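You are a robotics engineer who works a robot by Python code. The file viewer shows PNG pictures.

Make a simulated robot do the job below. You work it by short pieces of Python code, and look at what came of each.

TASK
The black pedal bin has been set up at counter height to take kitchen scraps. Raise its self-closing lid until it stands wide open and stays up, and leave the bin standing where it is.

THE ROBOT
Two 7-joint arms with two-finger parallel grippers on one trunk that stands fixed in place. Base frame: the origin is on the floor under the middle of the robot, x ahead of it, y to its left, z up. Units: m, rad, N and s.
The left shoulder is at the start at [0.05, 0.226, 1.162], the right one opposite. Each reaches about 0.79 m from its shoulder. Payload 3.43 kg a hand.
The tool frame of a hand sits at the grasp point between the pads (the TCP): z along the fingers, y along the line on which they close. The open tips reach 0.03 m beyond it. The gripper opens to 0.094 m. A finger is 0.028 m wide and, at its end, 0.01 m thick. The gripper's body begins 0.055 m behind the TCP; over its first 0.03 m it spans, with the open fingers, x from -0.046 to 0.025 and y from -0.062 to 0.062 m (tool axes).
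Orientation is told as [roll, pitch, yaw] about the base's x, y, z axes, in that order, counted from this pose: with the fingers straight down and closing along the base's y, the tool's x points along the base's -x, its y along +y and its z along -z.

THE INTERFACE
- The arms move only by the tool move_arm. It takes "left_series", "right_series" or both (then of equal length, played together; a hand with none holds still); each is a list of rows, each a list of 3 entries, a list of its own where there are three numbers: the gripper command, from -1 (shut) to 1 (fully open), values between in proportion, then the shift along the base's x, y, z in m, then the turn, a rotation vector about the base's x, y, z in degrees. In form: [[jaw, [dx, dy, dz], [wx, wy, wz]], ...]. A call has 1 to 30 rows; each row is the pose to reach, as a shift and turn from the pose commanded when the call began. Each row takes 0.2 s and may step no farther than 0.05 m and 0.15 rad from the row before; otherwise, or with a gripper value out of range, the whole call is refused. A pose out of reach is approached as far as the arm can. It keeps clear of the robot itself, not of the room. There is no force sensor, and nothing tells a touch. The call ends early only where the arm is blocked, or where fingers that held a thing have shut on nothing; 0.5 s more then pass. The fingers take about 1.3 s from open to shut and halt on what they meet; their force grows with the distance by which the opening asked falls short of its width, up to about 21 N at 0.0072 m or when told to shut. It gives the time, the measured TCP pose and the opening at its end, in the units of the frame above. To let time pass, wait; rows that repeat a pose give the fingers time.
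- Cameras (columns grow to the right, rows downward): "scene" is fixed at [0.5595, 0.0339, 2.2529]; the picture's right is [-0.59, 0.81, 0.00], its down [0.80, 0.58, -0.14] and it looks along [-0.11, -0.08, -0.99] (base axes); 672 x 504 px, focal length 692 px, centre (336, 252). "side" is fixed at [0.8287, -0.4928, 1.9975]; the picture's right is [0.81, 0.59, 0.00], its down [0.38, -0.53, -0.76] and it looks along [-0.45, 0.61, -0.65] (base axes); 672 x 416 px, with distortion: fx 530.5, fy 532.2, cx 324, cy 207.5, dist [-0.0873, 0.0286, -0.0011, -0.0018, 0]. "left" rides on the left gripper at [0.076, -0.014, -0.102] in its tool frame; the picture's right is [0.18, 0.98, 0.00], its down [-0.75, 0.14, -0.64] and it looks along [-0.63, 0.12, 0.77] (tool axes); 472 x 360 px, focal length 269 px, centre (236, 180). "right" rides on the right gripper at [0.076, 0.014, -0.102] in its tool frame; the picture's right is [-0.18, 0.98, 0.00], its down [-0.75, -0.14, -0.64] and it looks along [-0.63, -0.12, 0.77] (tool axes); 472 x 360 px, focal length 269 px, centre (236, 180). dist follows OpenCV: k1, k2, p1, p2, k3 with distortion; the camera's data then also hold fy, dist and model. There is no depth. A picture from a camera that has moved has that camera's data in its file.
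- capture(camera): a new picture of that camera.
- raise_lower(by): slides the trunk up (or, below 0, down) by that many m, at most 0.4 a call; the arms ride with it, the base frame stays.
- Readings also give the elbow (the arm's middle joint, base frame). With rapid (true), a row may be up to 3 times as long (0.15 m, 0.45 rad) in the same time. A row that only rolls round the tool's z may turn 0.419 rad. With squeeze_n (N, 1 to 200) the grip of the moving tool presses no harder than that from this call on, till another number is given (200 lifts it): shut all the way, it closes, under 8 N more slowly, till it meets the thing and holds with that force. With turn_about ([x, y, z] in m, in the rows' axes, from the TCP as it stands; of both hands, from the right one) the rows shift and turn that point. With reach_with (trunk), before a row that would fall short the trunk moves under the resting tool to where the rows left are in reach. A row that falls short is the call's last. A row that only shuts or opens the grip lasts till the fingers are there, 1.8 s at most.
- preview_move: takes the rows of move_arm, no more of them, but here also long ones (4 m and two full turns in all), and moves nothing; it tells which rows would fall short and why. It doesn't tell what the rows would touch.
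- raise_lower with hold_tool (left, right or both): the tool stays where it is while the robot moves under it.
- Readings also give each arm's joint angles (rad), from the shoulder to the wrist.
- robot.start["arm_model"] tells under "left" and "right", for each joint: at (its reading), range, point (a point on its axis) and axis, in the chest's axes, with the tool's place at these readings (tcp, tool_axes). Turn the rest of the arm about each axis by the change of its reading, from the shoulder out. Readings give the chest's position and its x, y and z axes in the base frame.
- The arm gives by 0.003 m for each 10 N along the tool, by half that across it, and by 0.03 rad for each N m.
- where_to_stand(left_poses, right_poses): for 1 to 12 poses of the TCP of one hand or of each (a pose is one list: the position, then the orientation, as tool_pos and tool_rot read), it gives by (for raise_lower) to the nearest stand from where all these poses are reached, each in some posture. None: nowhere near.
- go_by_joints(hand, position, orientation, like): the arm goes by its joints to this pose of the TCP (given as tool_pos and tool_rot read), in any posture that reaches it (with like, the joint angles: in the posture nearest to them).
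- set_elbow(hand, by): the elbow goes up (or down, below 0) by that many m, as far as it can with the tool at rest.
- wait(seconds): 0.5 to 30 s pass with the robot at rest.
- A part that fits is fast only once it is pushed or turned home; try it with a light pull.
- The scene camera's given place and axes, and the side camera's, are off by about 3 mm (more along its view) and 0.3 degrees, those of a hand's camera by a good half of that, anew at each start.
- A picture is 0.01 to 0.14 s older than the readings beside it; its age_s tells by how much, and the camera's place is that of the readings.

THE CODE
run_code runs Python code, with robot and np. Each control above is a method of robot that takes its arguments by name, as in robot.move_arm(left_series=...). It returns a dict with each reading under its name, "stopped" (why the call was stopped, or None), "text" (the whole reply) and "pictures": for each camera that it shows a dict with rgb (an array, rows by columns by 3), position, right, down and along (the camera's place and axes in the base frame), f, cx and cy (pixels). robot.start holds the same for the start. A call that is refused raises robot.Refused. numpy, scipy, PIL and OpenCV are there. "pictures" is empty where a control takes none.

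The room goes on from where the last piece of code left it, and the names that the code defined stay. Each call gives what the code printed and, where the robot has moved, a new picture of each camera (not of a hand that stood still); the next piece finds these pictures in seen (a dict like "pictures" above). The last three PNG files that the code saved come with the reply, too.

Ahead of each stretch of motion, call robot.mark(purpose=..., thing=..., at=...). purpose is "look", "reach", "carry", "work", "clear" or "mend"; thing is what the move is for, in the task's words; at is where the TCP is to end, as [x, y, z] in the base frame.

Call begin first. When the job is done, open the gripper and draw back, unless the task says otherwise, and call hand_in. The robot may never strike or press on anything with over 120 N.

Request:
begin()

```text
The code runs in /workdir/runs/start0.
time: 0.0
left_tool_pos: [0.469, 0.1184, 1.3184]
left_tool_rot: [0.0, 0.0, 0.001]
left_finger_gap: 0.0939
left_joint angles: [2.361, 0.243, -1.803, 0.913, -0.927, 2.011, -2.416]
left_elbow: [0.267, 0.2787, 1.3705]
right_tool_pos: [0.3806, -0.2246, 1.2923]
right_tool_rot: [0.0, 0.0, -0.002]
right_finger_gap: 0.094
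right_joint angles: [-0.326, 2.539, 0.831, 1.525, 2.482, -1.787, 0.641]
right_elbow: [0.1459, -0.3843, 1.4024]
trunk travel left (down, up): [-0.19, 0.077]
chest position: [0.0005, 0.0001, 1.1615]
chest axes: [[1.0, 0.0, 0.0], [0.0, 1.0, 0.0], [0.0, 0.0, 1.0]]
at 0 s; pictures: scene, right, left, side
```

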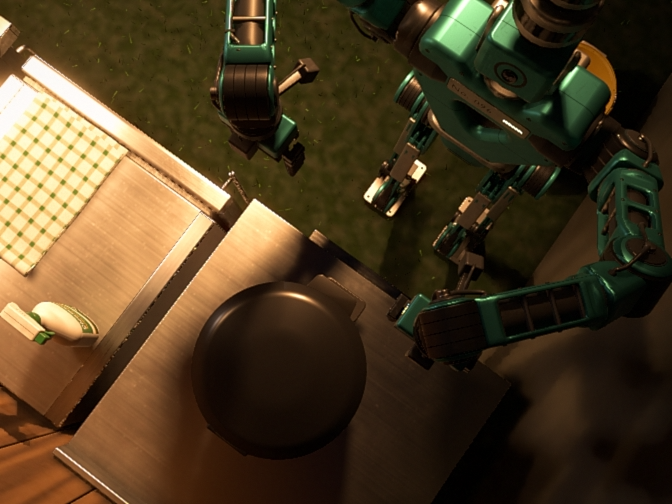

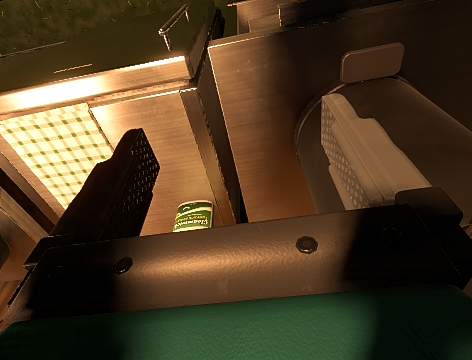

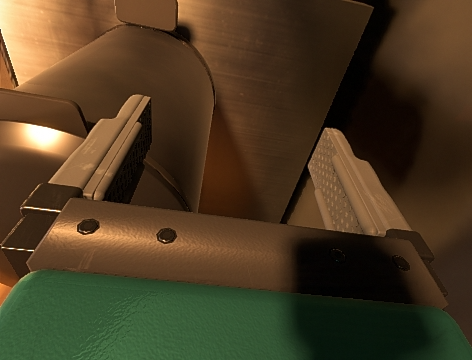

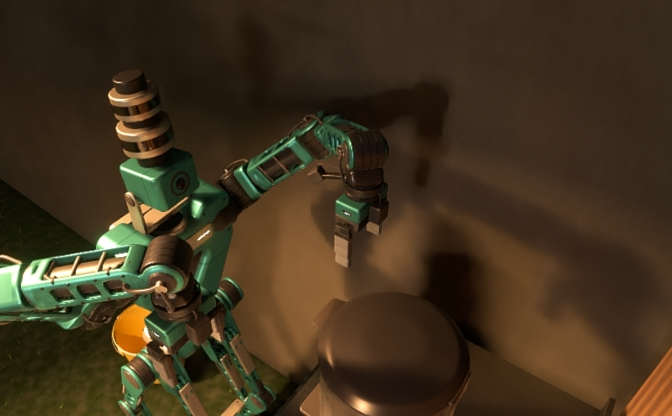

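```python
from PIL import Image
import cv2
print(robot.start.keys())
P=robot.start['pictures']
for k,v in P.items():
    print(k,{a:(b if a!='rgb' else b.shape) for a,b in v.items()})
def up(img,box,s,name,g=0.6):
    x0,y0,x1,y1=box
    a=img[y0:y1,x0:x1].astype(float)/255
    a=(a**g*255).astype(np.uint8)
    a=cv2.resize(a,None,fx=s,fy=s,interpolation=cv2.INTER_CUBIC)
    Image.fromarray(a).save(name)
up(P['scene']['rgb'],(160,220,420,490),4,'a.png')
up(P['side']['rgb'],(270,260,500,416),4,'b.png')
up(P['left']['rgb'],(0,0,472,360),2,'c.png')
print(robot.start['arm_model'])
```

```text
dict_keys(['stopped', 'text', 'time', 'left_tool_pos', 'left_tool_rot', 'left_finger_gap', 'left_joint angles', 'left_elbow', 'right_tool_pos', 'right_tool_rot', 'right_finger_gap', 'right_joint angles', 'right_elbow', 'trunk travel left (down, up)', 'chest position', 'chest axes', 'pictures', 'arm_model'])
scene {'position': array([0.5595, 0.0339, 2.2529]), 'right': array([-0.5882,  0.8087,  0.    ]), 'down': array([ 0.8007,  0.5823, -0.1406]), 'along': array([-0.1137, -0.0827, -0.9901]), 'f': 692.4, 'cx': 336.0, 'cy': 252.0, 'age_s': 0.084, 'rgb': (504, 672, 3)}
right {'position': array([ 0.3041, -0.2104,  1.3943]), 'right': array([ 1.848e-01,  9.828e-01, -8.000e-04]), 'down': array([ 0.7539, -0.1412,  0.6417]), 'along': array([ 0.6305, -0.1192, -0.767 ]), 'f': 269.0, 'cx': 236.0, 'cy': 180.0, 'age_s': 0.033, 'rgb': (360, 472, 3)}
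left {'position': array([0.3946, 0.1052, 1.4205]), 'right': array([-1.836e-01,  9.830e-01, -9.000e-04]), 'down': array([0.7528, 0.1412, 0.643 ]), 'along': array([ 0.6322,  0.1174, -0.7659]), 'f': 269.0, 'cx': 236.0, 'cy': 180.0, 'age_s': 0.029, 'rgb': (360, 472, 3)}
side {'position': array([ 0.8287, -0.4928,  1.9975]), 'right': array([0.8082, 0.5889, 0.    ]), 'down': array([ 0.3841, -0.5271, -0.758 ]), 'along': array([-0.4464,  0.6127, -0.6522]), 'f': 530.5, 'cx': 324.0, 'cy': 207.5, 'fy': 532.2, 'dist': array([-0.0873,  0.0286, -0.0011, -0.0018,  0.    ]), 'model': 'radial', 'age_s': 0.047, 'rgb': (416, 672, 3)}
{'left': {'at': [2.36108, 0.24278, -1.80275, 0.91263, -0.92694, 2.00992, -2.41536], 'range': [[-1.15192, 2.96706], [-0.40143, 2.56563], [-2.56563, 2.56563], [0.03491, 2.51327], [-2.86234, 2.86234], [-2.00713, 2.00713], [-3.00197, 3.00197]], 'point': [[0.05, 0.1612, 0.0], [0.05, 0.2256, 0.0], [0.1122, 0.2475, 0.0629], [0.2641, 0.2798, 0.2096], [0.3346, 0.2387, 0.2605], [0.47, 0.1187, 0.3456], [0.47, 0.1186, 0.2906]], 'axis': [[0.0, -1.0, 0.0], [-0.7105, 0.0, 0.7036], [-0.683, -0.2405, -0.6897], [0.6526, 0.2232, -0.7241], [-0.6773, 0.6002, -0.4255], [0.6634, 0.7483, -0.0005], [0.0001, 0.0006, 1.0]], 'slides': [False, False, False, False, False, False, False], 'tcp': [0.47, 0.1186, 0.1556], 'tool_axes': [[-1.0, -0.0008, 0.0001], [-0.0008, 1.0, -0.0006], [-0.0001, -0.0006, -1.0]]}, 'right': {'at': [-0.32673, 2.54015, 0.83113, 1.52507, 2.48186, -1.78687, 0.64019], 'range': [[-1.15192, 2.96706], [-0.40143, 2.56563], [-2.56563, 2.56563], [0.03491, 2.51327], [-2.86234, 2.86234], [-2.00713, 2.00713], [-3.00197, 3.00197]], 'point': [[0.05, -0.1612, 0.0], [0.05, -0.2256, 0.0], [0.0741, -0.2772, 0.0712], [0.1458, -0.3853, 0.2408], [0.2242, -0.3424, 0.2765], [0.3809, -0.226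, 0.3195], [0.3809, -0.2259, 0.2645]], 'axis': [[0.0, -1.0, 0.0], [-0.9471, 0.0, 0.3209], [0.2646, -0.5659, 0.7809], [-0.5771, 0.5558, 0.5983], [0.7839, 0.5825, 0.215], [0.5964, -0.8027, 0.0003], [0.0008, 0.0001, -1.0]], 'slides': [False, False, False, False, False, False, False], 'tcp': [0.381, -0.2259, 0.1295], 'tool_axes': [[-1.0, 0.0012, -0.0008], [0.0012, 1.0, 0.0001], [0.0008, 0.0001, -1.0]]}}
at 0 s; pictures: a.png, b.png, c.png
```

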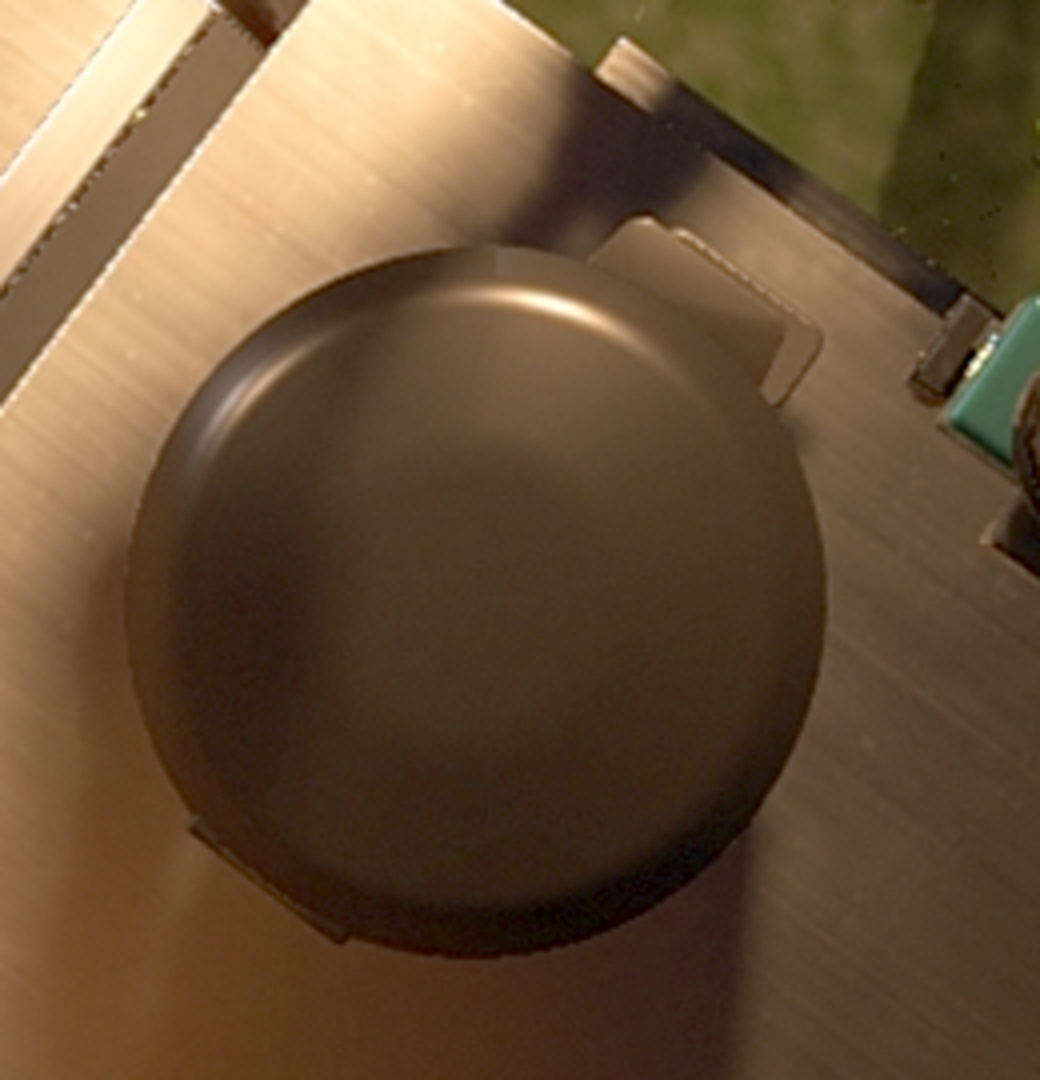

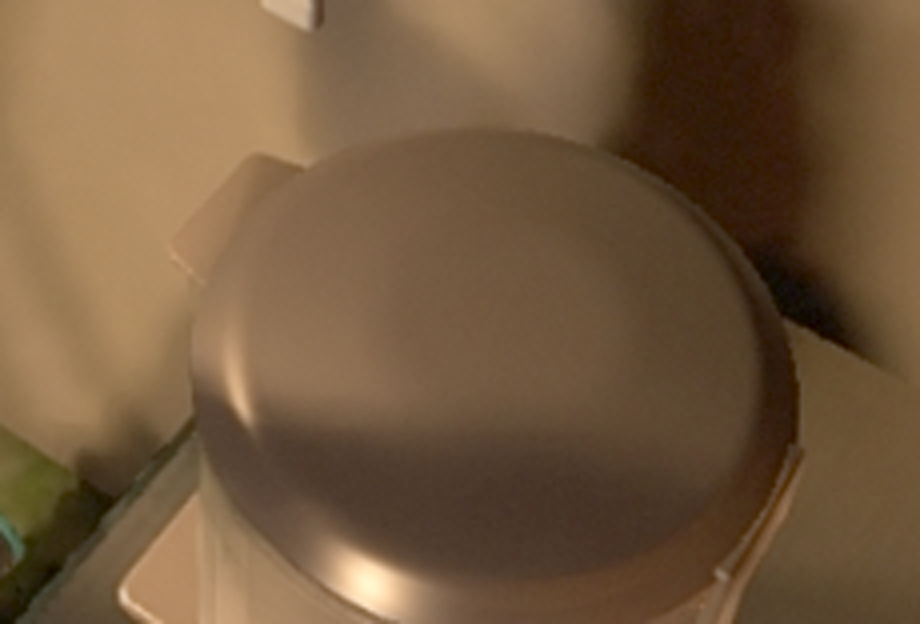

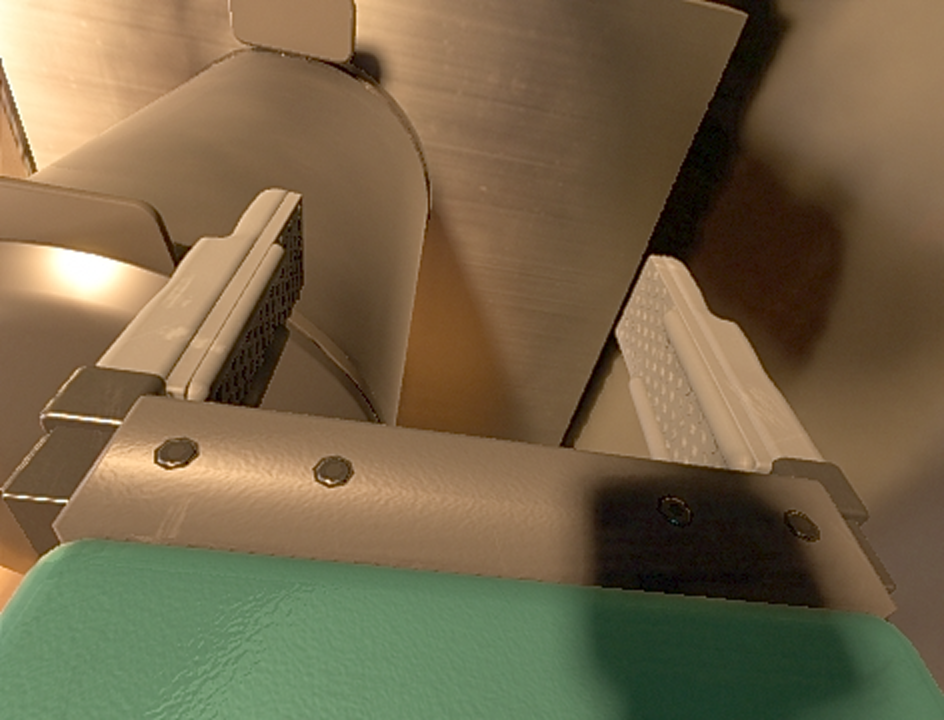

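```python
def ray(c,u,v):
    if 'dist' in c:
        K=np.array([[c['f'],0,c['cx']],[0,c['fy'],c['cy']],[0,0,1]])
        x,y=cv2.undistortPoints(np.array([[[u,v]]],float),K,np.array(c['dist']))[0,0]
    else:
        x=(u-c['cx'])/c['f'];y=(v-c['cy'])/c['f']
    d=np.array(c['along'])+x*np.array(c['right'])+y*np.array(c['down'])
    return np.array(c['position']),d/np.linalg.norm(d)
def proj(c,p):
    p=np.atleast_2d(p)-c['position']
    q=np.stack([p@c['right'],p@c['down'],p@c['along']],1)
    if 'dist' in c:
        K=np.array([[c['f'],0,c['cx']],[0,c['fy'],c['cy']],[0,0,1]])
        return cv2.projectPoints(q,np.zeros(3),np.zeros(3),K,np.array(c['dist']))[0][:,0]
    return np.stack([c['cx']+c['f']*q[:,0]/q[:,2],c['cy']+c['f']*q[:,1]/q[:,2]],1)
def tri(*rs):
    A=np.zeros((3,3));b=np.zeros(3)
    for o,d in rs:
        M=np.eye(3)-np.outer(d,d);A+=M;b+=M@o
    p=np.linalg.solve(A,b)
    return p,[round(float(np.linalg.norm(np.cross(p-o,d))),4) for o,d in rs]
def onz(r,z):
    o,d=r;return o+d*(z-o[2])/d[2]
S=lambda x,y:ray(P['scene'],160+(x+.5)/4-.5,220+(y+.5)/4-.5)
D=lambda x,y:ray(P['side'],270+(x+.5)/4-.5,260+(y+.5)/4-.5)
L=lambda x,y:ray(P['left'],(x+.5)/2-.5,(y+.5)/2-.5)
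print('tab right corner',tri(S(640,210),D(165,247)))
print('tab left corner',tri(S(792,325),D(253,150),L(155,202)))
print('tab left root',tri(S(760,387),D(303,168),L(178,275)))
print('tab right root',tri(S(587,262),D(200,285)))
print('hinge r',tri(S(190,828),D(722,578)))
print('hinge l',tri(S(343,942),D(803,452)))
print('pedal',tri(S(828,335),ray(P['right'],405,42)))
print('pedal',tri(S(680,225),ray(P['right'],342,52),D(115,597)))
up(P['right']['rgb'],(236,0,472,220),4,'c.png')
up(P['side']['rgb'],(420,340,500,416),10,'b.png')
up(P['left']['rgb'],(0,60,220,260),5,'a.png')
```

```text
tab right corner (array([ 0.48154156, -0.05190048,  1.25729379]), [0.0015, 0.0015])
tab left corner (array([0.48238551, 0.01675813, 1.25574263]), [0.002, 0.0042, 0.0022])
tab left root (array([0.50736345, 0.02051127, 1.25791059]), [0.0019, 0.0045, 0.0026])
tab right root (array([ 0.50637658, -0.05725022,  1.25568786]), [0.0033, 0.0033])
hinge r (array([ 0.74822695, -0.05130858,  1.25729398]), [0.0035, 0.0035])
hinge l (array([0.74893626, 0.01603207, 1.25743199]), [0.002, 0.002])
pedal (array([0.45419876, 0.02866093, 0.93556467]), [0.0005, 0.0005])
pedal (array([ 0.45073326, -0.06270719,  0.93435644]), [0.0042, 0.004, 0.0034])
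at 0 s; pictures: c.png, b.png, a.png
```

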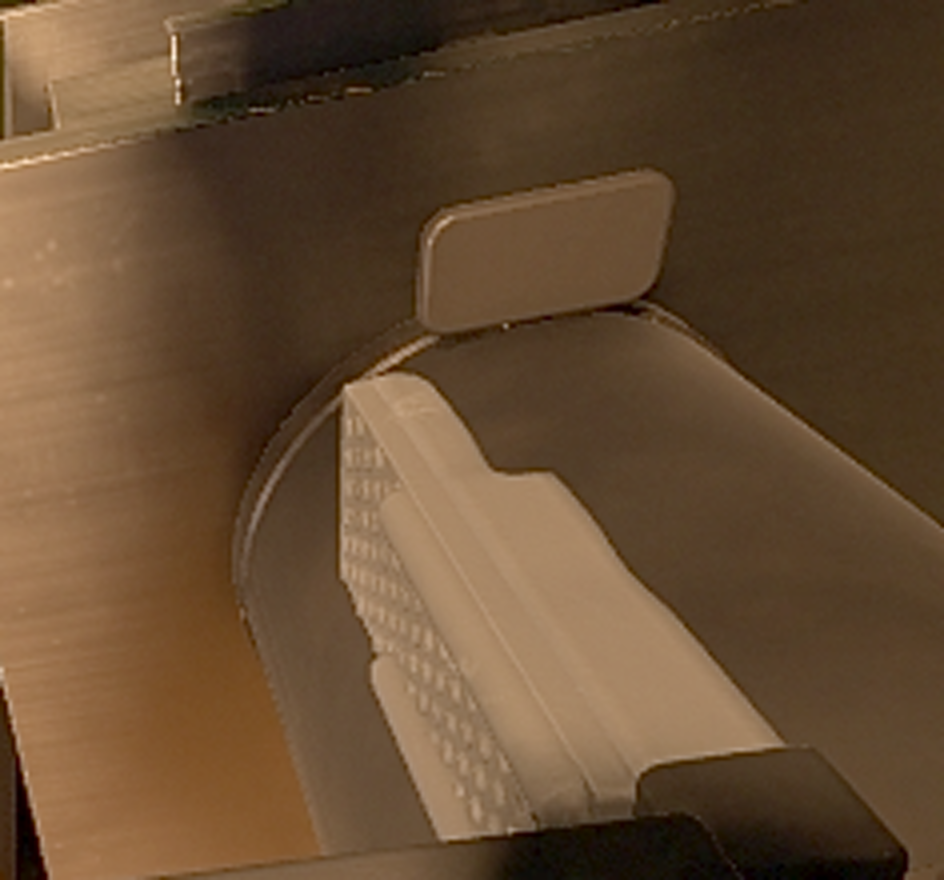

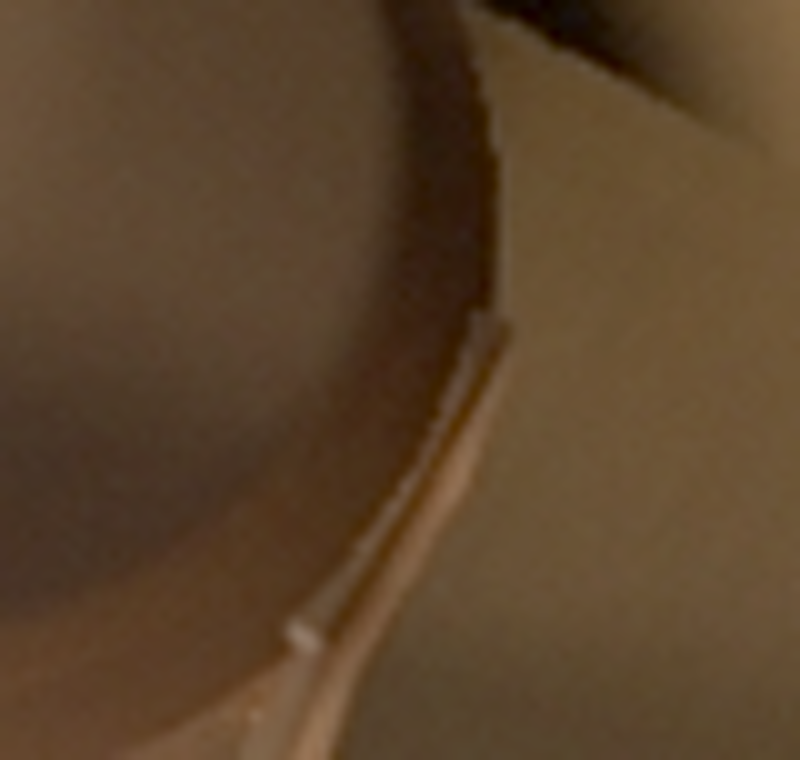

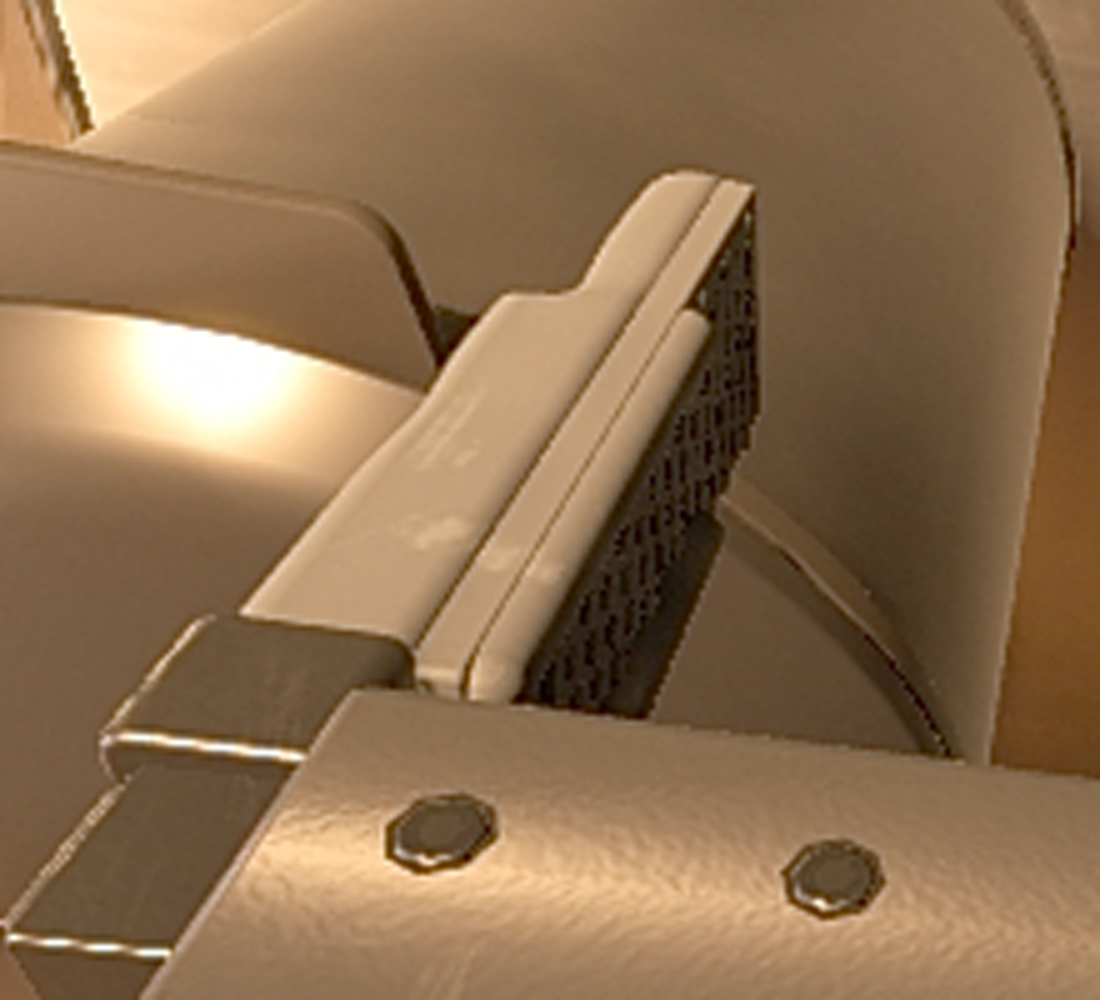

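```python
from scipy.optimize import least_squares
from scipy.spatial.transform import Rotation as R
pts=[(126,600),(160,450),(240,338),(360,265),(480,245),(580,262),(790,440),(828,590),(800,740),(750,825),(620,925),(480,958),(380,945),(180,800),(140,700)]
W=np.array([onz(S(*p),1.257) for p in pts])
f=least_squares(lambda q:np.hypot(W[:,0]-q[0],W[:,1]-q[1])-q[2],[.62,0,.12]);print(f.x,np.round(f.fun,4))
print('counter corner',tri(ray(P['scene'],255,199),ray(P['right'],208,41)),tri(ray(P['scene'],511,382),L(747,14)))
R0=np.diag([-1.,1,-1])
def Rt(pitch_up,yaw):  # turn from the fingers-down pose
    return R.from_euler('xyz',[0,-(90+pitch_up),yaw],degrees=True)
H=np.array([0.748,-0.018,1.254])
def pose(r,th,y,pu,yaw):
    C=np.array([H[0]-r*np.cos(np.radians(th)),y,H[2]+r*np.sin(np.radians(th))])
    rot=Rt(pu,yaw);M=rot.as_matrix()@R0
    return C-M@np.array([-0.012,0,0.03]),rot
import warnings;warnings.filterwarnings('ignore')
for a in [(0.255,-3,-.01,0,-20),(0.25,60,-.01,5,-18),(0.255,90,-.005,15,-18),(0.255,95,-.005,18,-18),(0.2,95,0,10,-18),(0.2,100,0,12,-18),(0.2,105,0,14,-17),(0.17,110,0,12,-17)]:
    p,rot=pose(*a)
    e=[0,-np.radians(90+a[3]),np.radians(a[4])]
    print(a,p.round(3),robot.where_to_stand(left_poses=[list(p)+e])['text'])
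```

```text
[ 0.62786905 -0.01679615  0.12468862] [-0.0004  0.      0.0007  0.0006  0.0001 -0.0007 -0.0005 -0.      0.0003
  0.0005 -0.0001 -0.     -0.0002  0.0006 -0.0009]
counter corner (array([ 0.40974245, -0.28046857,  0.86939591]), [0.0009, 0.0009]) (array([0.41467079, 0.3369714 , 0.90835992]), [0.0041, 0.0041])
(0.255, -3, -0.01, 0, -20) [0.465 0.    1.229] by: 0.0
(0.25, 60, -0.01, 5, -18) [ 5.960e-01 -1.000e-03  1.456e+00] by: 0.0
(0.255, 90, -0.005, 15, -18) [0.723 0.003 1.49 ] by: None
(0.255, 95, -0.005, 18, -18) [0.747 0.003 1.487] by: None
(0.2, 95, 0, 10, -18) [0.739 0.008 1.436] by: None
(0.2, 100, 0, 12, -18) [0.757 0.008 1.433] by: None
(0.2, 105, 0, 14, -17) [0.775 0.008 1.428] by: None
(0.17, 110, 0, 12, -17) [0.78  0.008 1.396] by: None
at 0 s; pictures: scene, side
```

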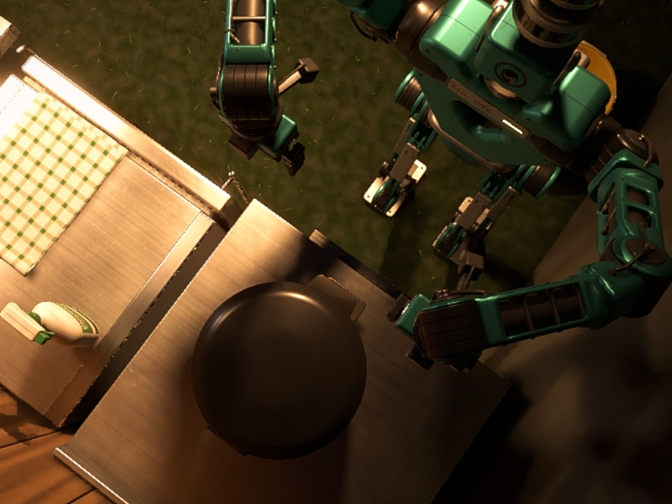

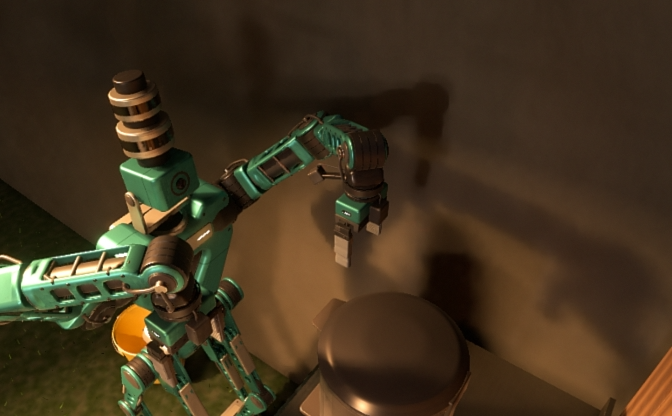

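```python
AM=robot.start['arm_model']
def fk(h,q,chest=np.array([0.0005,0,1.1615])):
    m=AM[h];pts=np.array(m['point']+[m['tcp']],float);ax=np.array(m['axis'],float);T=np.array(m['tool_axes'],float)
    for i in range(7):
        Rm=R.from_rotvec(ax[i]/np.linalg.norm(ax[i])*(q[i]-m['at'][i]))
        pts[i+1:]=Rm.apply(pts[i+1:]-pts[i])+pts[i]
        if i<6: ax[i+1:]=Rm.apply(ax[i+1:])
        T=Rm.apply(T)
    return pts+chest,T.T
pts,T=fk('left',AM['left']['at']);print(np.linalg.norm(np.diff(pts,axis=0),axis=1))
def ik(h,p,M,q0,chest):
    lo,hi=np.array(AM[h]['range']).T
    def res(q):
        a,T=fk(h,q,chest)
        return np.r_[a[-1]-p,0.2*R.from_matrix(T@M.T).as_rotvec(),0.001*(q-q0)]
    s=least_squares(res,np.clip(q0,lo+1e-3,hi-1e-3),bounds=(lo,hi));return s.x,np.linalg.norm(s.fun[:6])
for h,sy in(('left',1),('right',-1)):
  sh=np.array([0.05,sy*0.226,1.238])
  for tgt in ([0.75,-0.018+sy*0.015,1.49],[0.78,-0.018+sy*0.03,1.40]):
    d=np.array(tgt)-sh;d/=np.linalg.norm(d)
    pu=np.degrees(np.arcsin(d[2]));yaw=np.degrees(np.arctan2(d[1],d[0]))
    for dist in (0.70,0.72,0.74,0.76,0.78):
        p=sh+d*dist;e=[0,-np.radians(90+pu),np.radians(yaw)]
        print(h,dist,p.round(3),round(pu),round(yaw),robot.where_to_stand(**{h+'_poses':[list(p)+e]})['text'])
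```

```text
[0.0644     0.091131   0.21363003 0.09617832 0.19993792 0.05500009
 0.135     ]
left 0.7 [0.679 0.02  1.465] 19 -18 by: 0.0
left 0.72 [0.697 0.014 1.471] 19 -18 by: 0.0
left 0.74 [0.715 0.008 1.478] 19 -18 by: None
left 0.76 [0.733 0.002 1.484] 19 -18 by: None
left 0.78 [ 0.751 -0.003  1.491] 19 -18 by: None
left 0.7 [0.707 0.033 1.384] 12 -16 by: 0.0
left 0.72 [0.726 0.028 1.388] 12 -16 by: 0.0
left 0.74 [0.745 0.022 1.392] 12 -16 by: None
left 0.76 [0.763 0.017 1.396] 12 -16 by: None
left 0.78 [0.782 0.011 1.4  ] 12 -16 by: None
right 0.7 [ 0.688 -0.05   1.468] 19 15 by: 0.0
right 0.72 [ 0.706 -0.045  1.474] 19 15 by: 0.0
right 0.74 [ 0.724 -0.04   1.481] 19 15 by: None
right 0.76 [ 0.742 -0.035  1.487] 19 15 by: None
right 0.78 [ 0.76  -0.03   1.494] 19 15 by: None
right 0.7 [ 0.715 -0.064  1.386] 12 14 by: 0.0
right 0.72 [ 0.734 -0.059  1.39 ] 12 14 by: 0.0
right 0.74 [ 0.753 -0.055  1.394] 12 14 by: None
right 0.76 [ 0.772 -0.05   1.398] 12 14 by: None
right 0.78 [ 0.791 -0.045  1.402] 12 14 by: None
at 0 s; pictures: scene, side
```

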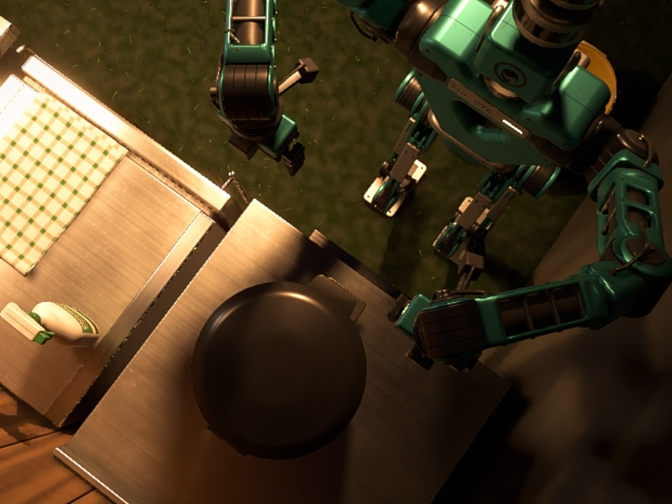

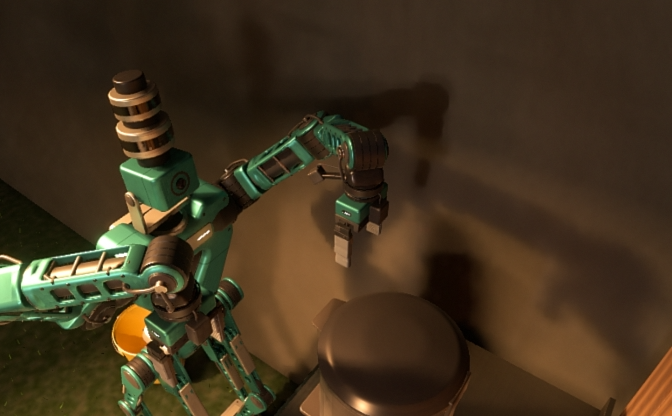

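```python
st=robot.start
cur={h:(np.array(st[h+'_tool_pos']),R.from_euler('xyz',st[h+'_tool_rot'])) for h in('left','right')}
def rows(h,poses,jaw=-1):
    p0,r0=cur[h]
    return [[jaw,[float(x) for x in p-p0],[float(x) for x in (r*r0.inv()).as_rotvec(degrees=True)]] for p,r in poses]
for h,sy in(('left',1),('right',-1)):
    y=-0.017+sy*0.01
    ps=[(np.array([0.41,y+sy*0.03,1.25]),Rt(-10,-sy*20))]+[pose(r,th,y,pu,-sy*yw) for r,th,pu,yw in [(0.255,-3,0,20),(0.25,20,0,20),(0.25,40,0,20),(0.24,60,5,18),(0.22,80,12,18),(0.2,90,18,17),(0.18,95,18,17),(0.17,100,18,17),(0.16,105,18,16)]]
    print(h,[p.round(3).tolist() for p,_ in ps])
    print(robot.preview_move(**{h+'_series':rows(h,ps)})['text'])
```

```text
left [[0.41, 0.023, 1.25], [0.465, 0.003, 1.229], [0.485, 0.003, 1.328], [0.528, 0.003, 1.403], [0.601, 0.002, 1.447], [0.684, 0.001, 1.453], [0.724, 0.0, 1.433], [0.74, 0.0, 1.413], [0.754, 0.0, 1.401], [0.766, -0.0, 1.388]]
left hand would fall short: row 7, 8, 9, 10 (row 7: joint 5 at its end (1 is at the shoulder); short by 0.006 m and 0.017 rad; another posture of the arm reaches the last pose; with reach_with the robot looks for a place from which the rows are in reach)
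right [[0.41, -0.057, 1.25], [0.465, -0.037, 1.229], [0.485, -0.037, 1.328], [0.528, -0.037, 1.403], [0.601, -0.036, 1.447], [0.684, -0.035, 1.453], [0.724, -0.034, 1.433], [0.74, -0.034, 1.413], [0.754, -0.034, 1.401], [0.766, -0.034, 1.388]]
right hand would fall short: row 5, 6, 7, 8, 9, 10 (row 5: joint 2 at its end (1 is at the shoulder); short by 0.085 m and 0.105 rad; another posture of the arm reaches the last pose; with reach_with the robot looks for a place from which the rows are in reach)
at 0 s; pictures: scene, side
```

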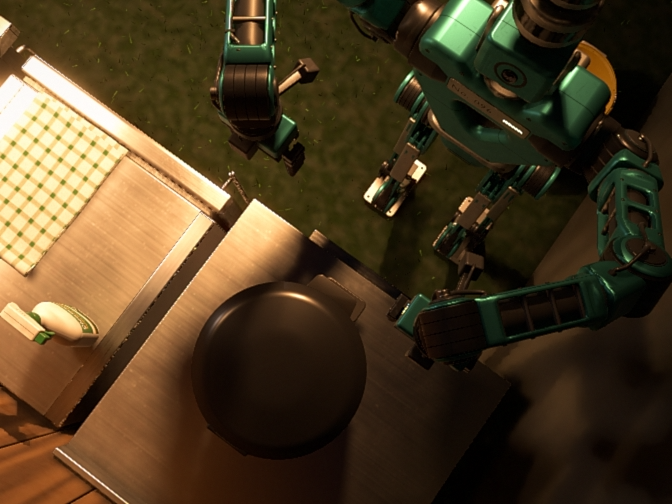

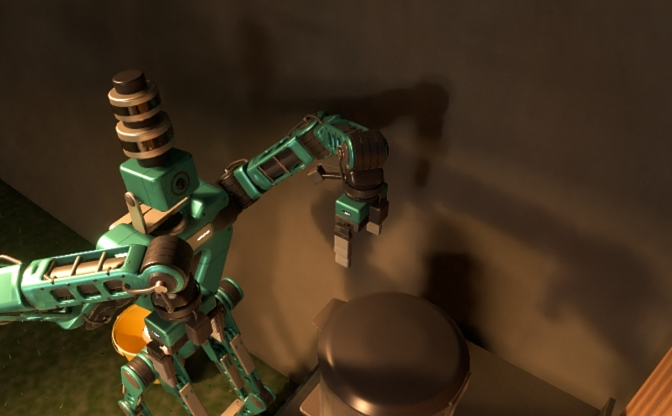

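```python
h='left';y=-0.005
for pe,ye in [(0,18),(5,18),(10,18),(5,25),(10,25),(5,12),(10,12)]:
    ps=[(np.array([0.41,y+0.03,1.25]),Rt(-10,-20))]+[pose(r,th,y,pu,-yw) for r,th,pu,yw in [(0.255,-3,-10,20),(0.25,20,-10,20),(0.25,40,-5,20),(0.24,60,0,ye),(0.22,80,pe,ye),(0.2,90,pe,ye),(0.18,95,pe,ye),(0.17,100,pe,ye),(0.16,105,pe,ye)]]
    print(pe,ye,robot.preview_move(**{h+'_series':rows(h,ps)})['text'])
    if (pe,ye)==(5,18):
        q=np.array(st['left_joint angles'])
        prev=cur[h]
        for p,r in ps:
            for t in np.linspace(0.125,1,8):
                pp=prev[0]+(p-prev[0])*t; rr=R.from_rotvec((r*prev[1].inv()).as_rotvec()*t)*prev[1]
                q,e=ik(h,pp,rr.as_matrix()@R0,q,np.array([0,0,1.1615]))
            prev=(p,r);print('  ',q.round(2),round(e,4),fk(h,q)[0][3].round(3))
```

```text
0 18 left hand would fall short: row 10 (row 10: joint 7 at its end (1 is at the shoulder); short by 0.009 m and 0.0 rad; the last pose is in reach with the trunk moved by 0.05 m; with reach_with the robot looks for a place from which the rows are in reach)
5 18 every row is in reach
   [ 2.39  0.58 -1.79  2.38 -2.38  1.24 -1.33] 0.0 [0.235 0.375 1.352]
   [ 2.28  0.5  -1.86  2.21 -2.51  1.16 -1.34] 0.0 [0.263 0.355 1.337]
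   [ 2.42  0.5  -1.77  1.97 -2.2   1.02 -1.62] 0.0 [0.235 0.355 1.366]
   [ 2.43  0.44 -1.75  1.69 -2.15  0.9  -1.79] 0.0 [0.238 0.338 1.374]
   [ 2.36  0.3  -1.77  1.33 -2.16  0.75 -1.92] 0.0 [0.261 0.298 1.369]
   [ 2.22  0.13 -1.79  0.9  -2.17  0.51 -2.04] 0.0 [0.295 0.247 1.342]
   [ 2.13  0.03 -1.79  0.65 -2.04  0.4  -2.23] 0.0 [0.31  0.214 1.32 ]
   [ 2.08 -0.   -1.8   0.59 -2.05  0.35 -2.24] 0.0 [0.318 0.205 1.306]
   [ 2.03 -0.06 -1.78  0.46 -1.95  0.31 -2.39] 0.0 [0.323 0.188 1.293]
   [ 1.98 -0.13 -1.71  0.31 -1.81  0.28 -2.62] 0.0 [0.326 0.168 1.277]
10 18 every row is in reach
5 25 left hand would fall short: row 10 (row 10: joint 7 at its end (1 is at the shoulder); short by 0.016 m and 0.0 rad; another posture of the arm reaches the last pose; with reach_with the robot looks for a place from which the rows are in reach)
10 25 every row is in reach
5 12 every row is in reach
10 12 every row is in reach
at 0 s; pictures: scene, side
```

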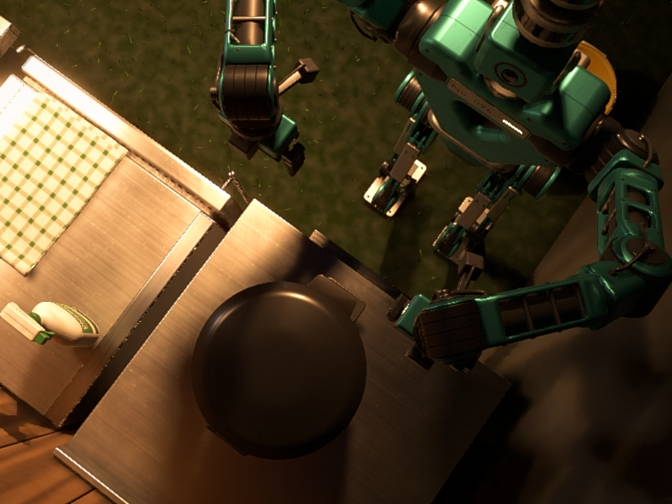

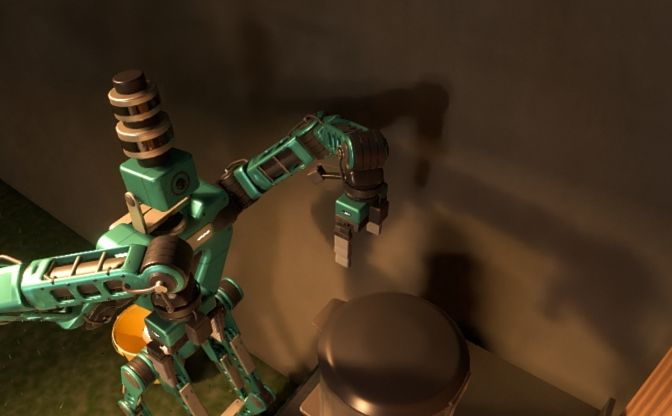

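```python
for uv in [(535,278),(560,238),(585,200)]: print(onz(ray(P['scene'],*uv),0).round(3))
for uv in [(0,180),(90,241),(285,377)]: print(onz(ray(P['side'],*uv),0).round(3))
from scipy.spatial.transform import Slerp
p0,r0=cur['left']
pg,rg=pose(0.255,-3.5,-0.012,-5,-18)
zt=(rg.as_matrix()@R0)[:,2]
pre=pg-0.045*zt
print(pg,pre)
n=14;ps=[]
c1=np.array([0.42,0.09,1.31]);c2=pre-0.02*zt+[0,0.01,0.01]
for i in range(1,n+1):
    t=i/n; s=0.6*t+0.4*(3*t*t-2*t**3)
    p=(1-s)**3*p0+3*s*(1-s)**2*c1+3*s*s*(1-s)*c2+s**3*pre
    r=R.from_rotvec((rg*r0.inv()).as_rotvec()*s)*r0
    ps.append((p,r))
    print(p.round(3),(p+0.03*(r.as_matrix()@R0)[:,2]).round(3))
ap=rows('left',ps)
for i,a in enumerate(ap): a[0]=max(-1,1-2*(i+1)/9)
print(robot.preview_move(left_series=ap)['text'])
```

```text
[-0.012  0.422  0.   ]
[-0.171  0.415  0.   ]
[-0.327  0.412  0.   ]
[-2.348  0.391  0.   ]
[-1.404  0.406  0.   ]
[-0.024  0.398  0.   ]
[ 0.46405782 -0.00244158  1.22909296] [0.42142314 0.01141127 1.23301497]
[0.462 0.114 1.317] [0.464 0.114 1.287]
[0.454 0.108 1.314] [0.459 0.107 1.284]
[0.446 0.101 1.309] [0.454 0.099 1.28 ]
[0.438 0.092 1.303] [0.449 0.09  1.275]
[0.431 0.082 1.295] [0.445 0.079 1.269]
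[0.425 0.071 1.287] [0.442 0.068 1.262]
[0.42  0.06  1.277] [0.44  0.056 1.255]
[0.416 0.05  1.267] [0.439 0.044 1.248]
[0.414 0.04  1.258] [0.439 0.034 1.242]
[0.414 0.031 1.25 ] [0.44  0.024 1.237]
[0.415 0.024 1.244] [0.442 0.016 1.233]
[0.417 0.018 1.239] [0.444 0.01  1.231]
[0.419 0.014 1.235] [0.447 0.005 1.23 ]
[0.421 0.011 1.233] [0.45  0.002 1.23 ]
every row is in reach
at 0 s; pictures: scene, side
```

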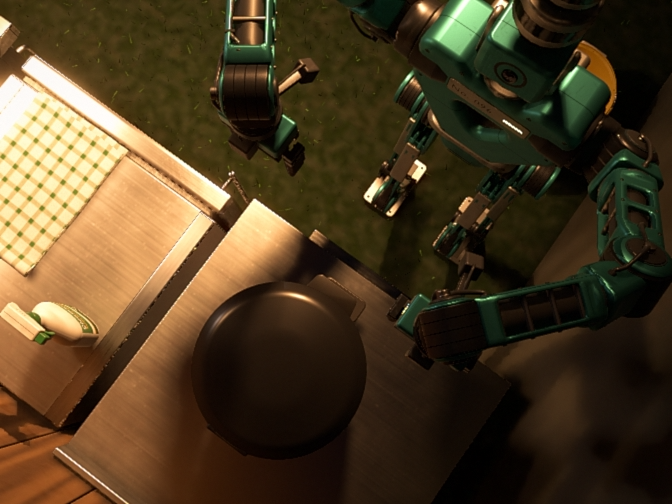

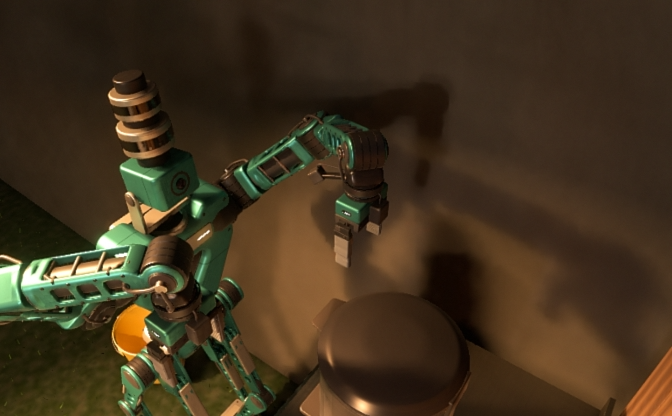

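```python
def elbow_ymax(p,r,cz=1.1615):
    w=p-0.19*(r.as_matrix()@R0)[:,2];s=np.array([0.05,0.226,cz]);d=w-s;n=np.linalg.norm(d)
    a=(0.305**2-0.296**2+n*n)/(2*n);rad=np.sqrt(max(0,0.305**2-a*a))
    return s[1]+a*d[1]/n+rad*np.sqrt(1-(d[1]/n)**2)
pg,rg=pose(0.255,-3.5,-0.015,-10,0)
zt=(rg.as_matrix()@R0)[:,2]
pre=pg-0.035*zt
print(pg,pre)
n=14;ps=[]
c1=np.array([0.455,0.0,1.325]);c2=np.array([0.415,-0.015,1.275])
q=np.array(st['left_joint angles'])
for i in range(1,n+1):
    t=i/n; s=0.6*t+0.4*(3*t*t-2*t**3)
    p=(1-s)**3*p0+3*s*(1-s)**2*c1+3*s*s*(1-s)*c2+s**3*pre
    r=R.from_rotvec((rg*r0.inv()).as_rotvec()*s)*r0
    ps.append((p,r))
    q,e=ik('left',p,r.as_matrix()@R0,q,np.array([0,0,1.1615]))
    print(p.round(3),(p+0.03*(r.as_matrix()@R0)[:,2]).round(3),round(elbow_ymax(p,r),3),q.round(2),round(e,4))
ap=rows('left',ps)
for i,a in enumerate(ap): a[0]=max(-1,1-2*(i+1)/9)
print(robot.preview_move(left_series=ap)['text'])
rest=[pose(r,th,-0.012,pu,-yw) for r,th,pu,yw in [(0.255,-3,-10,0),(0.25,20,-10,0),(0.25,40,-5,3),(0.24,60,0,8),(0.22,80,5,12),(0.2,90,7,14),(0.18,95,8,14),(0.17,100,8,14),(0.16,105,8,14)]]
print([round(elbow_ymax(*a),3) for a in rest])
print(robot.preview_move(left_series=ap+rows('left',rest))['text'])
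```

```text
[ 0.46184762 -0.015       1.23182437] [ 0.42737934 -0.015       1.23790206]
[0.467 0.102 1.319] [0.469 0.102 1.289] 0.284 [ 2.39  0.24 -1.79  0.98 -0.94  1.95 -2.36] 0.0
[0.464 0.084 1.319] [0.468 0.084 1.289] 0.284 [ 2.41  0.24 -1.78  1.06 -0.96  1.86 -2.3 ] 0.0
[0.46  0.065 1.317] [0.467 0.065 1.288] 0.285 [ 2.44  0.24 -1.78  1.15 -1.    1.78 -2.23] 0.0
[0.455 0.047 1.314] [0.465 0.047 1.286] 0.286 [ 2.47  0.25 -1.77  1.26 -1.05  1.68 -2.15] 0.0
[0.449 0.032 1.309] [0.463 0.032 1.282] 0.288 [ 2.5   0.25 -1.77  1.38 -1.12  1.59 -2.06] 0.0
[0.444 0.018 1.302] [0.46  0.018 1.277] 0.289 [ 2.53  0.25 -1.78  1.49 -1.2   1.5  -1.96] 0.0
[0.438 0.007 1.295] [0.458 0.007 1.272] 0.29 [ 2.56  0.25 -1.8   1.61 -1.29  1.42 -1.84] 0.0
[ 4.330e-01 -1.000e-03  1.286e+00] [ 4.550e-01 -1.000e-03  1.265e+00] 0.29 [ 2.59  0.25 -1.82  1.72 -1.4   1.35 -1.71] 0.0
[ 0.429 -0.007  1.276] [ 0.454 -0.007  1.259] 0.288 [ 2.62  0.23 -1.84  1.83 -1.52  1.31 -1.57] 0.0
[ 0.427 -0.011  1.267] [ 0.453 -0.011  1.252] 0.285 [ 2.64  0.21 -1.87  1.92 -1.65  1.29 -1.43] 0.0
[ 0.425 -0.013  1.258] [ 0.453 -0.013  1.246] 0.281 [ 2.65  0.18 -1.9   1.99 -1.78  1.29 -1.29] 0.0
[ 0.425 -0.014  1.25 ] [ 0.454 -0.014  1.241] 0.276 [ 2.65  0.15 -1.93  2.05 -1.9   1.31 -1.17] 0.0
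[ 0.426 -0.015  1.243] [ 0.455 -0.015  1.236] 0.272 [ 2.65  0.12 -1.96  2.1  -2.01  1.35 -1.06] 0.0
[ 0.427 -0.015  1.238] [ 0.457 -0.015  1.233] 0.269 [ 2.65  0.08 -1.99  2.13 -2.09  1.38 -0.98] 0.0
every row is in reach
[np.float64(0.279), np.float64(0.283), np.float64(0.282), np.float64(0.268), np.float64(0.23), np.float64(0.206), np.float64(0.199), np.float64(0.182), np.float64(0.163)]
every row is in reach
at 0 s; pictures: scene, side
```

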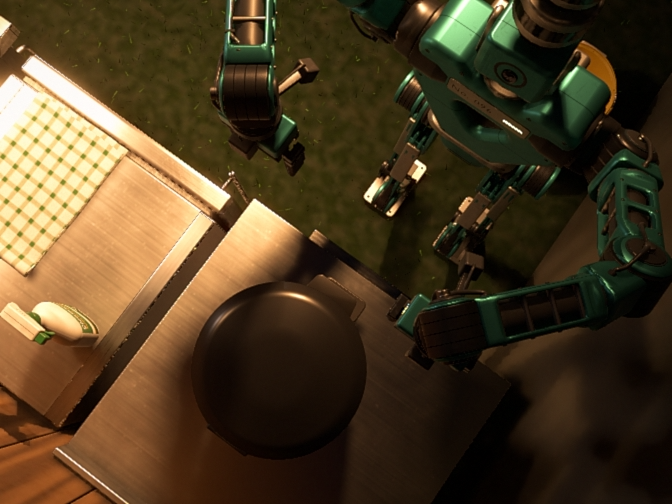

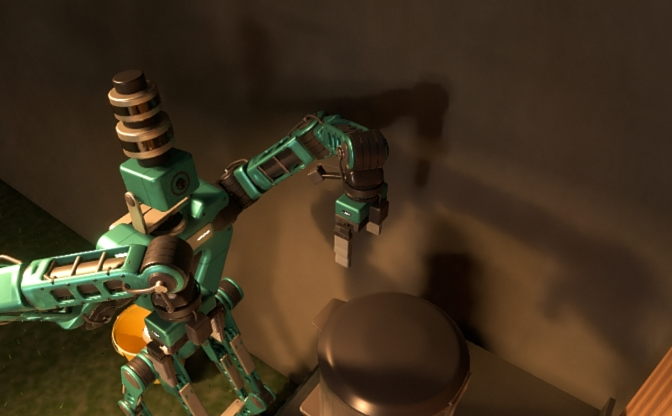

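```python
ps=[(p-np.array([0,0,0.005])*((i+1)/14)**2,r) for i,(p,r) in enumerate(ps)]
ap=rows('left',ps)
for i,a in enumerate(ap): a[0]=max(-1,1-2*(i+1)/9)
robot.mark(purpose='reach',thing="the pedal bin's lid",at=[float(x) for x in ps[-1][0]])
o=robot.move_arm(left_series=ap);print(o['text'])
cur['left']=ps[-1]
```

```text
time: 3.3
left_tool_pos: [0.427, -0.0137, 1.2329]
left_tool_rot: [-0.02, -1.397, 0.018]
left_finger_gap: 0.0
left_joint angles: [2.648, 0.075, -2.012, 2.138, -2.1, 1.375, -0.951]
left_elbow: [0.2027, 0.2299, 1.4253]
right_tool_pos: [0.3806, -0.2245, 1.2924]
right_tool_rot: [0.0, 0.0, -0.002]
right_finger_gap: 0.094
right_joint angles: [-0.326, 2.539, 0.831, 1.525, 2.482, -1.787, 0.641]
right_elbow: [0.1459, -0.3843, 1.4024]
left joints allow a turn about the tool's z of: [2.094, -4.538]
trunk travel left (down, up): [-0.19, 0.077]
chest position: [0.0005, 0.0002, 1.1614]
chest axes: [[1.0, 0.0, 0.0], [0.0, 1.0, -0.0002], [0.0, 0.0002, 1.0]]
at 3 s; pictures: scene, left, side
```

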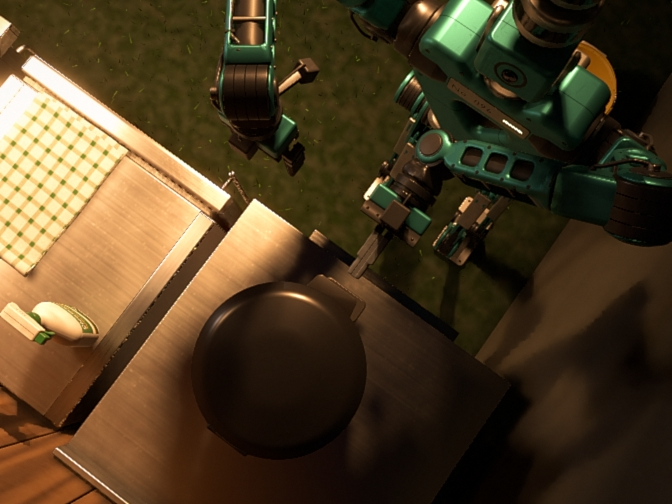

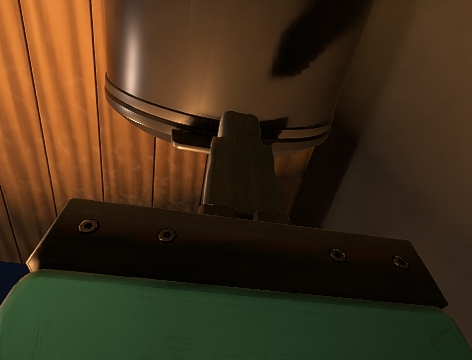

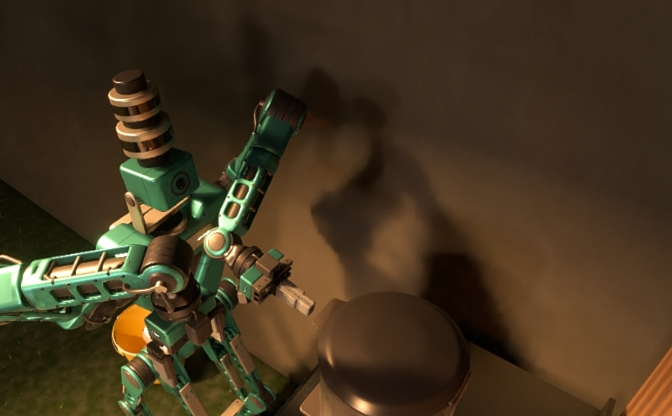

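```python
Q=dict(seen)
def overlay(c,box,s,name,groups,g=0.55):
    x0,y0,x1,y1=box
    a=(((c['rgb'][y0:y1,x0:x1]/255.)**g)*255).astype(np.uint8)
    a=cv2.resize(a,None,fx=s,fy=s,interpolation=cv2.INTER_CUBIC)
    for pts,col in groups:
        for u,v in proj(c,np.array(pts)):
            cv2.circle(a,(int((u-x0+.5)*s),int((v-y0+.5)*s)),2,col,-1)
    Image.fromarray(a).save(name)
circ=lambda r,z,a0=0,a1=360,n=72:[[0.628+r*np.cos(t),-0.017+r*np.sin(t),z] for t in np.radians(np.linspace(a0,a1,n))]
tab=[[0.481,y,1.256] for y in np.linspace(-0.055,0.021,9)]
overlay(Q['left'],(90,50,350,190),5,'a.png',[(circ(0.1247,1.256,100,260,30),(0,255,0)),(tab,(255,0,0))])
up(Q['left']['rgb'],(150,90,300,170),8,'b.png',0.45)
M=R.from_euler('xyz',o['left_tool_rot']).as_matrix()@R0;p=np.array(o['left_tool_pos'])
tip=[p+M@np.array([a,b,0.03]) for a in(-.014,.014) for b in(-.01,.01)]
overlay(Q['side'],(260,270,380,360),9,'c.png',[(tip,(0,255,0)),(tab,(255,0,0))])
```

```text
at 3 s; pictures: a.png, b.png, c.png
```

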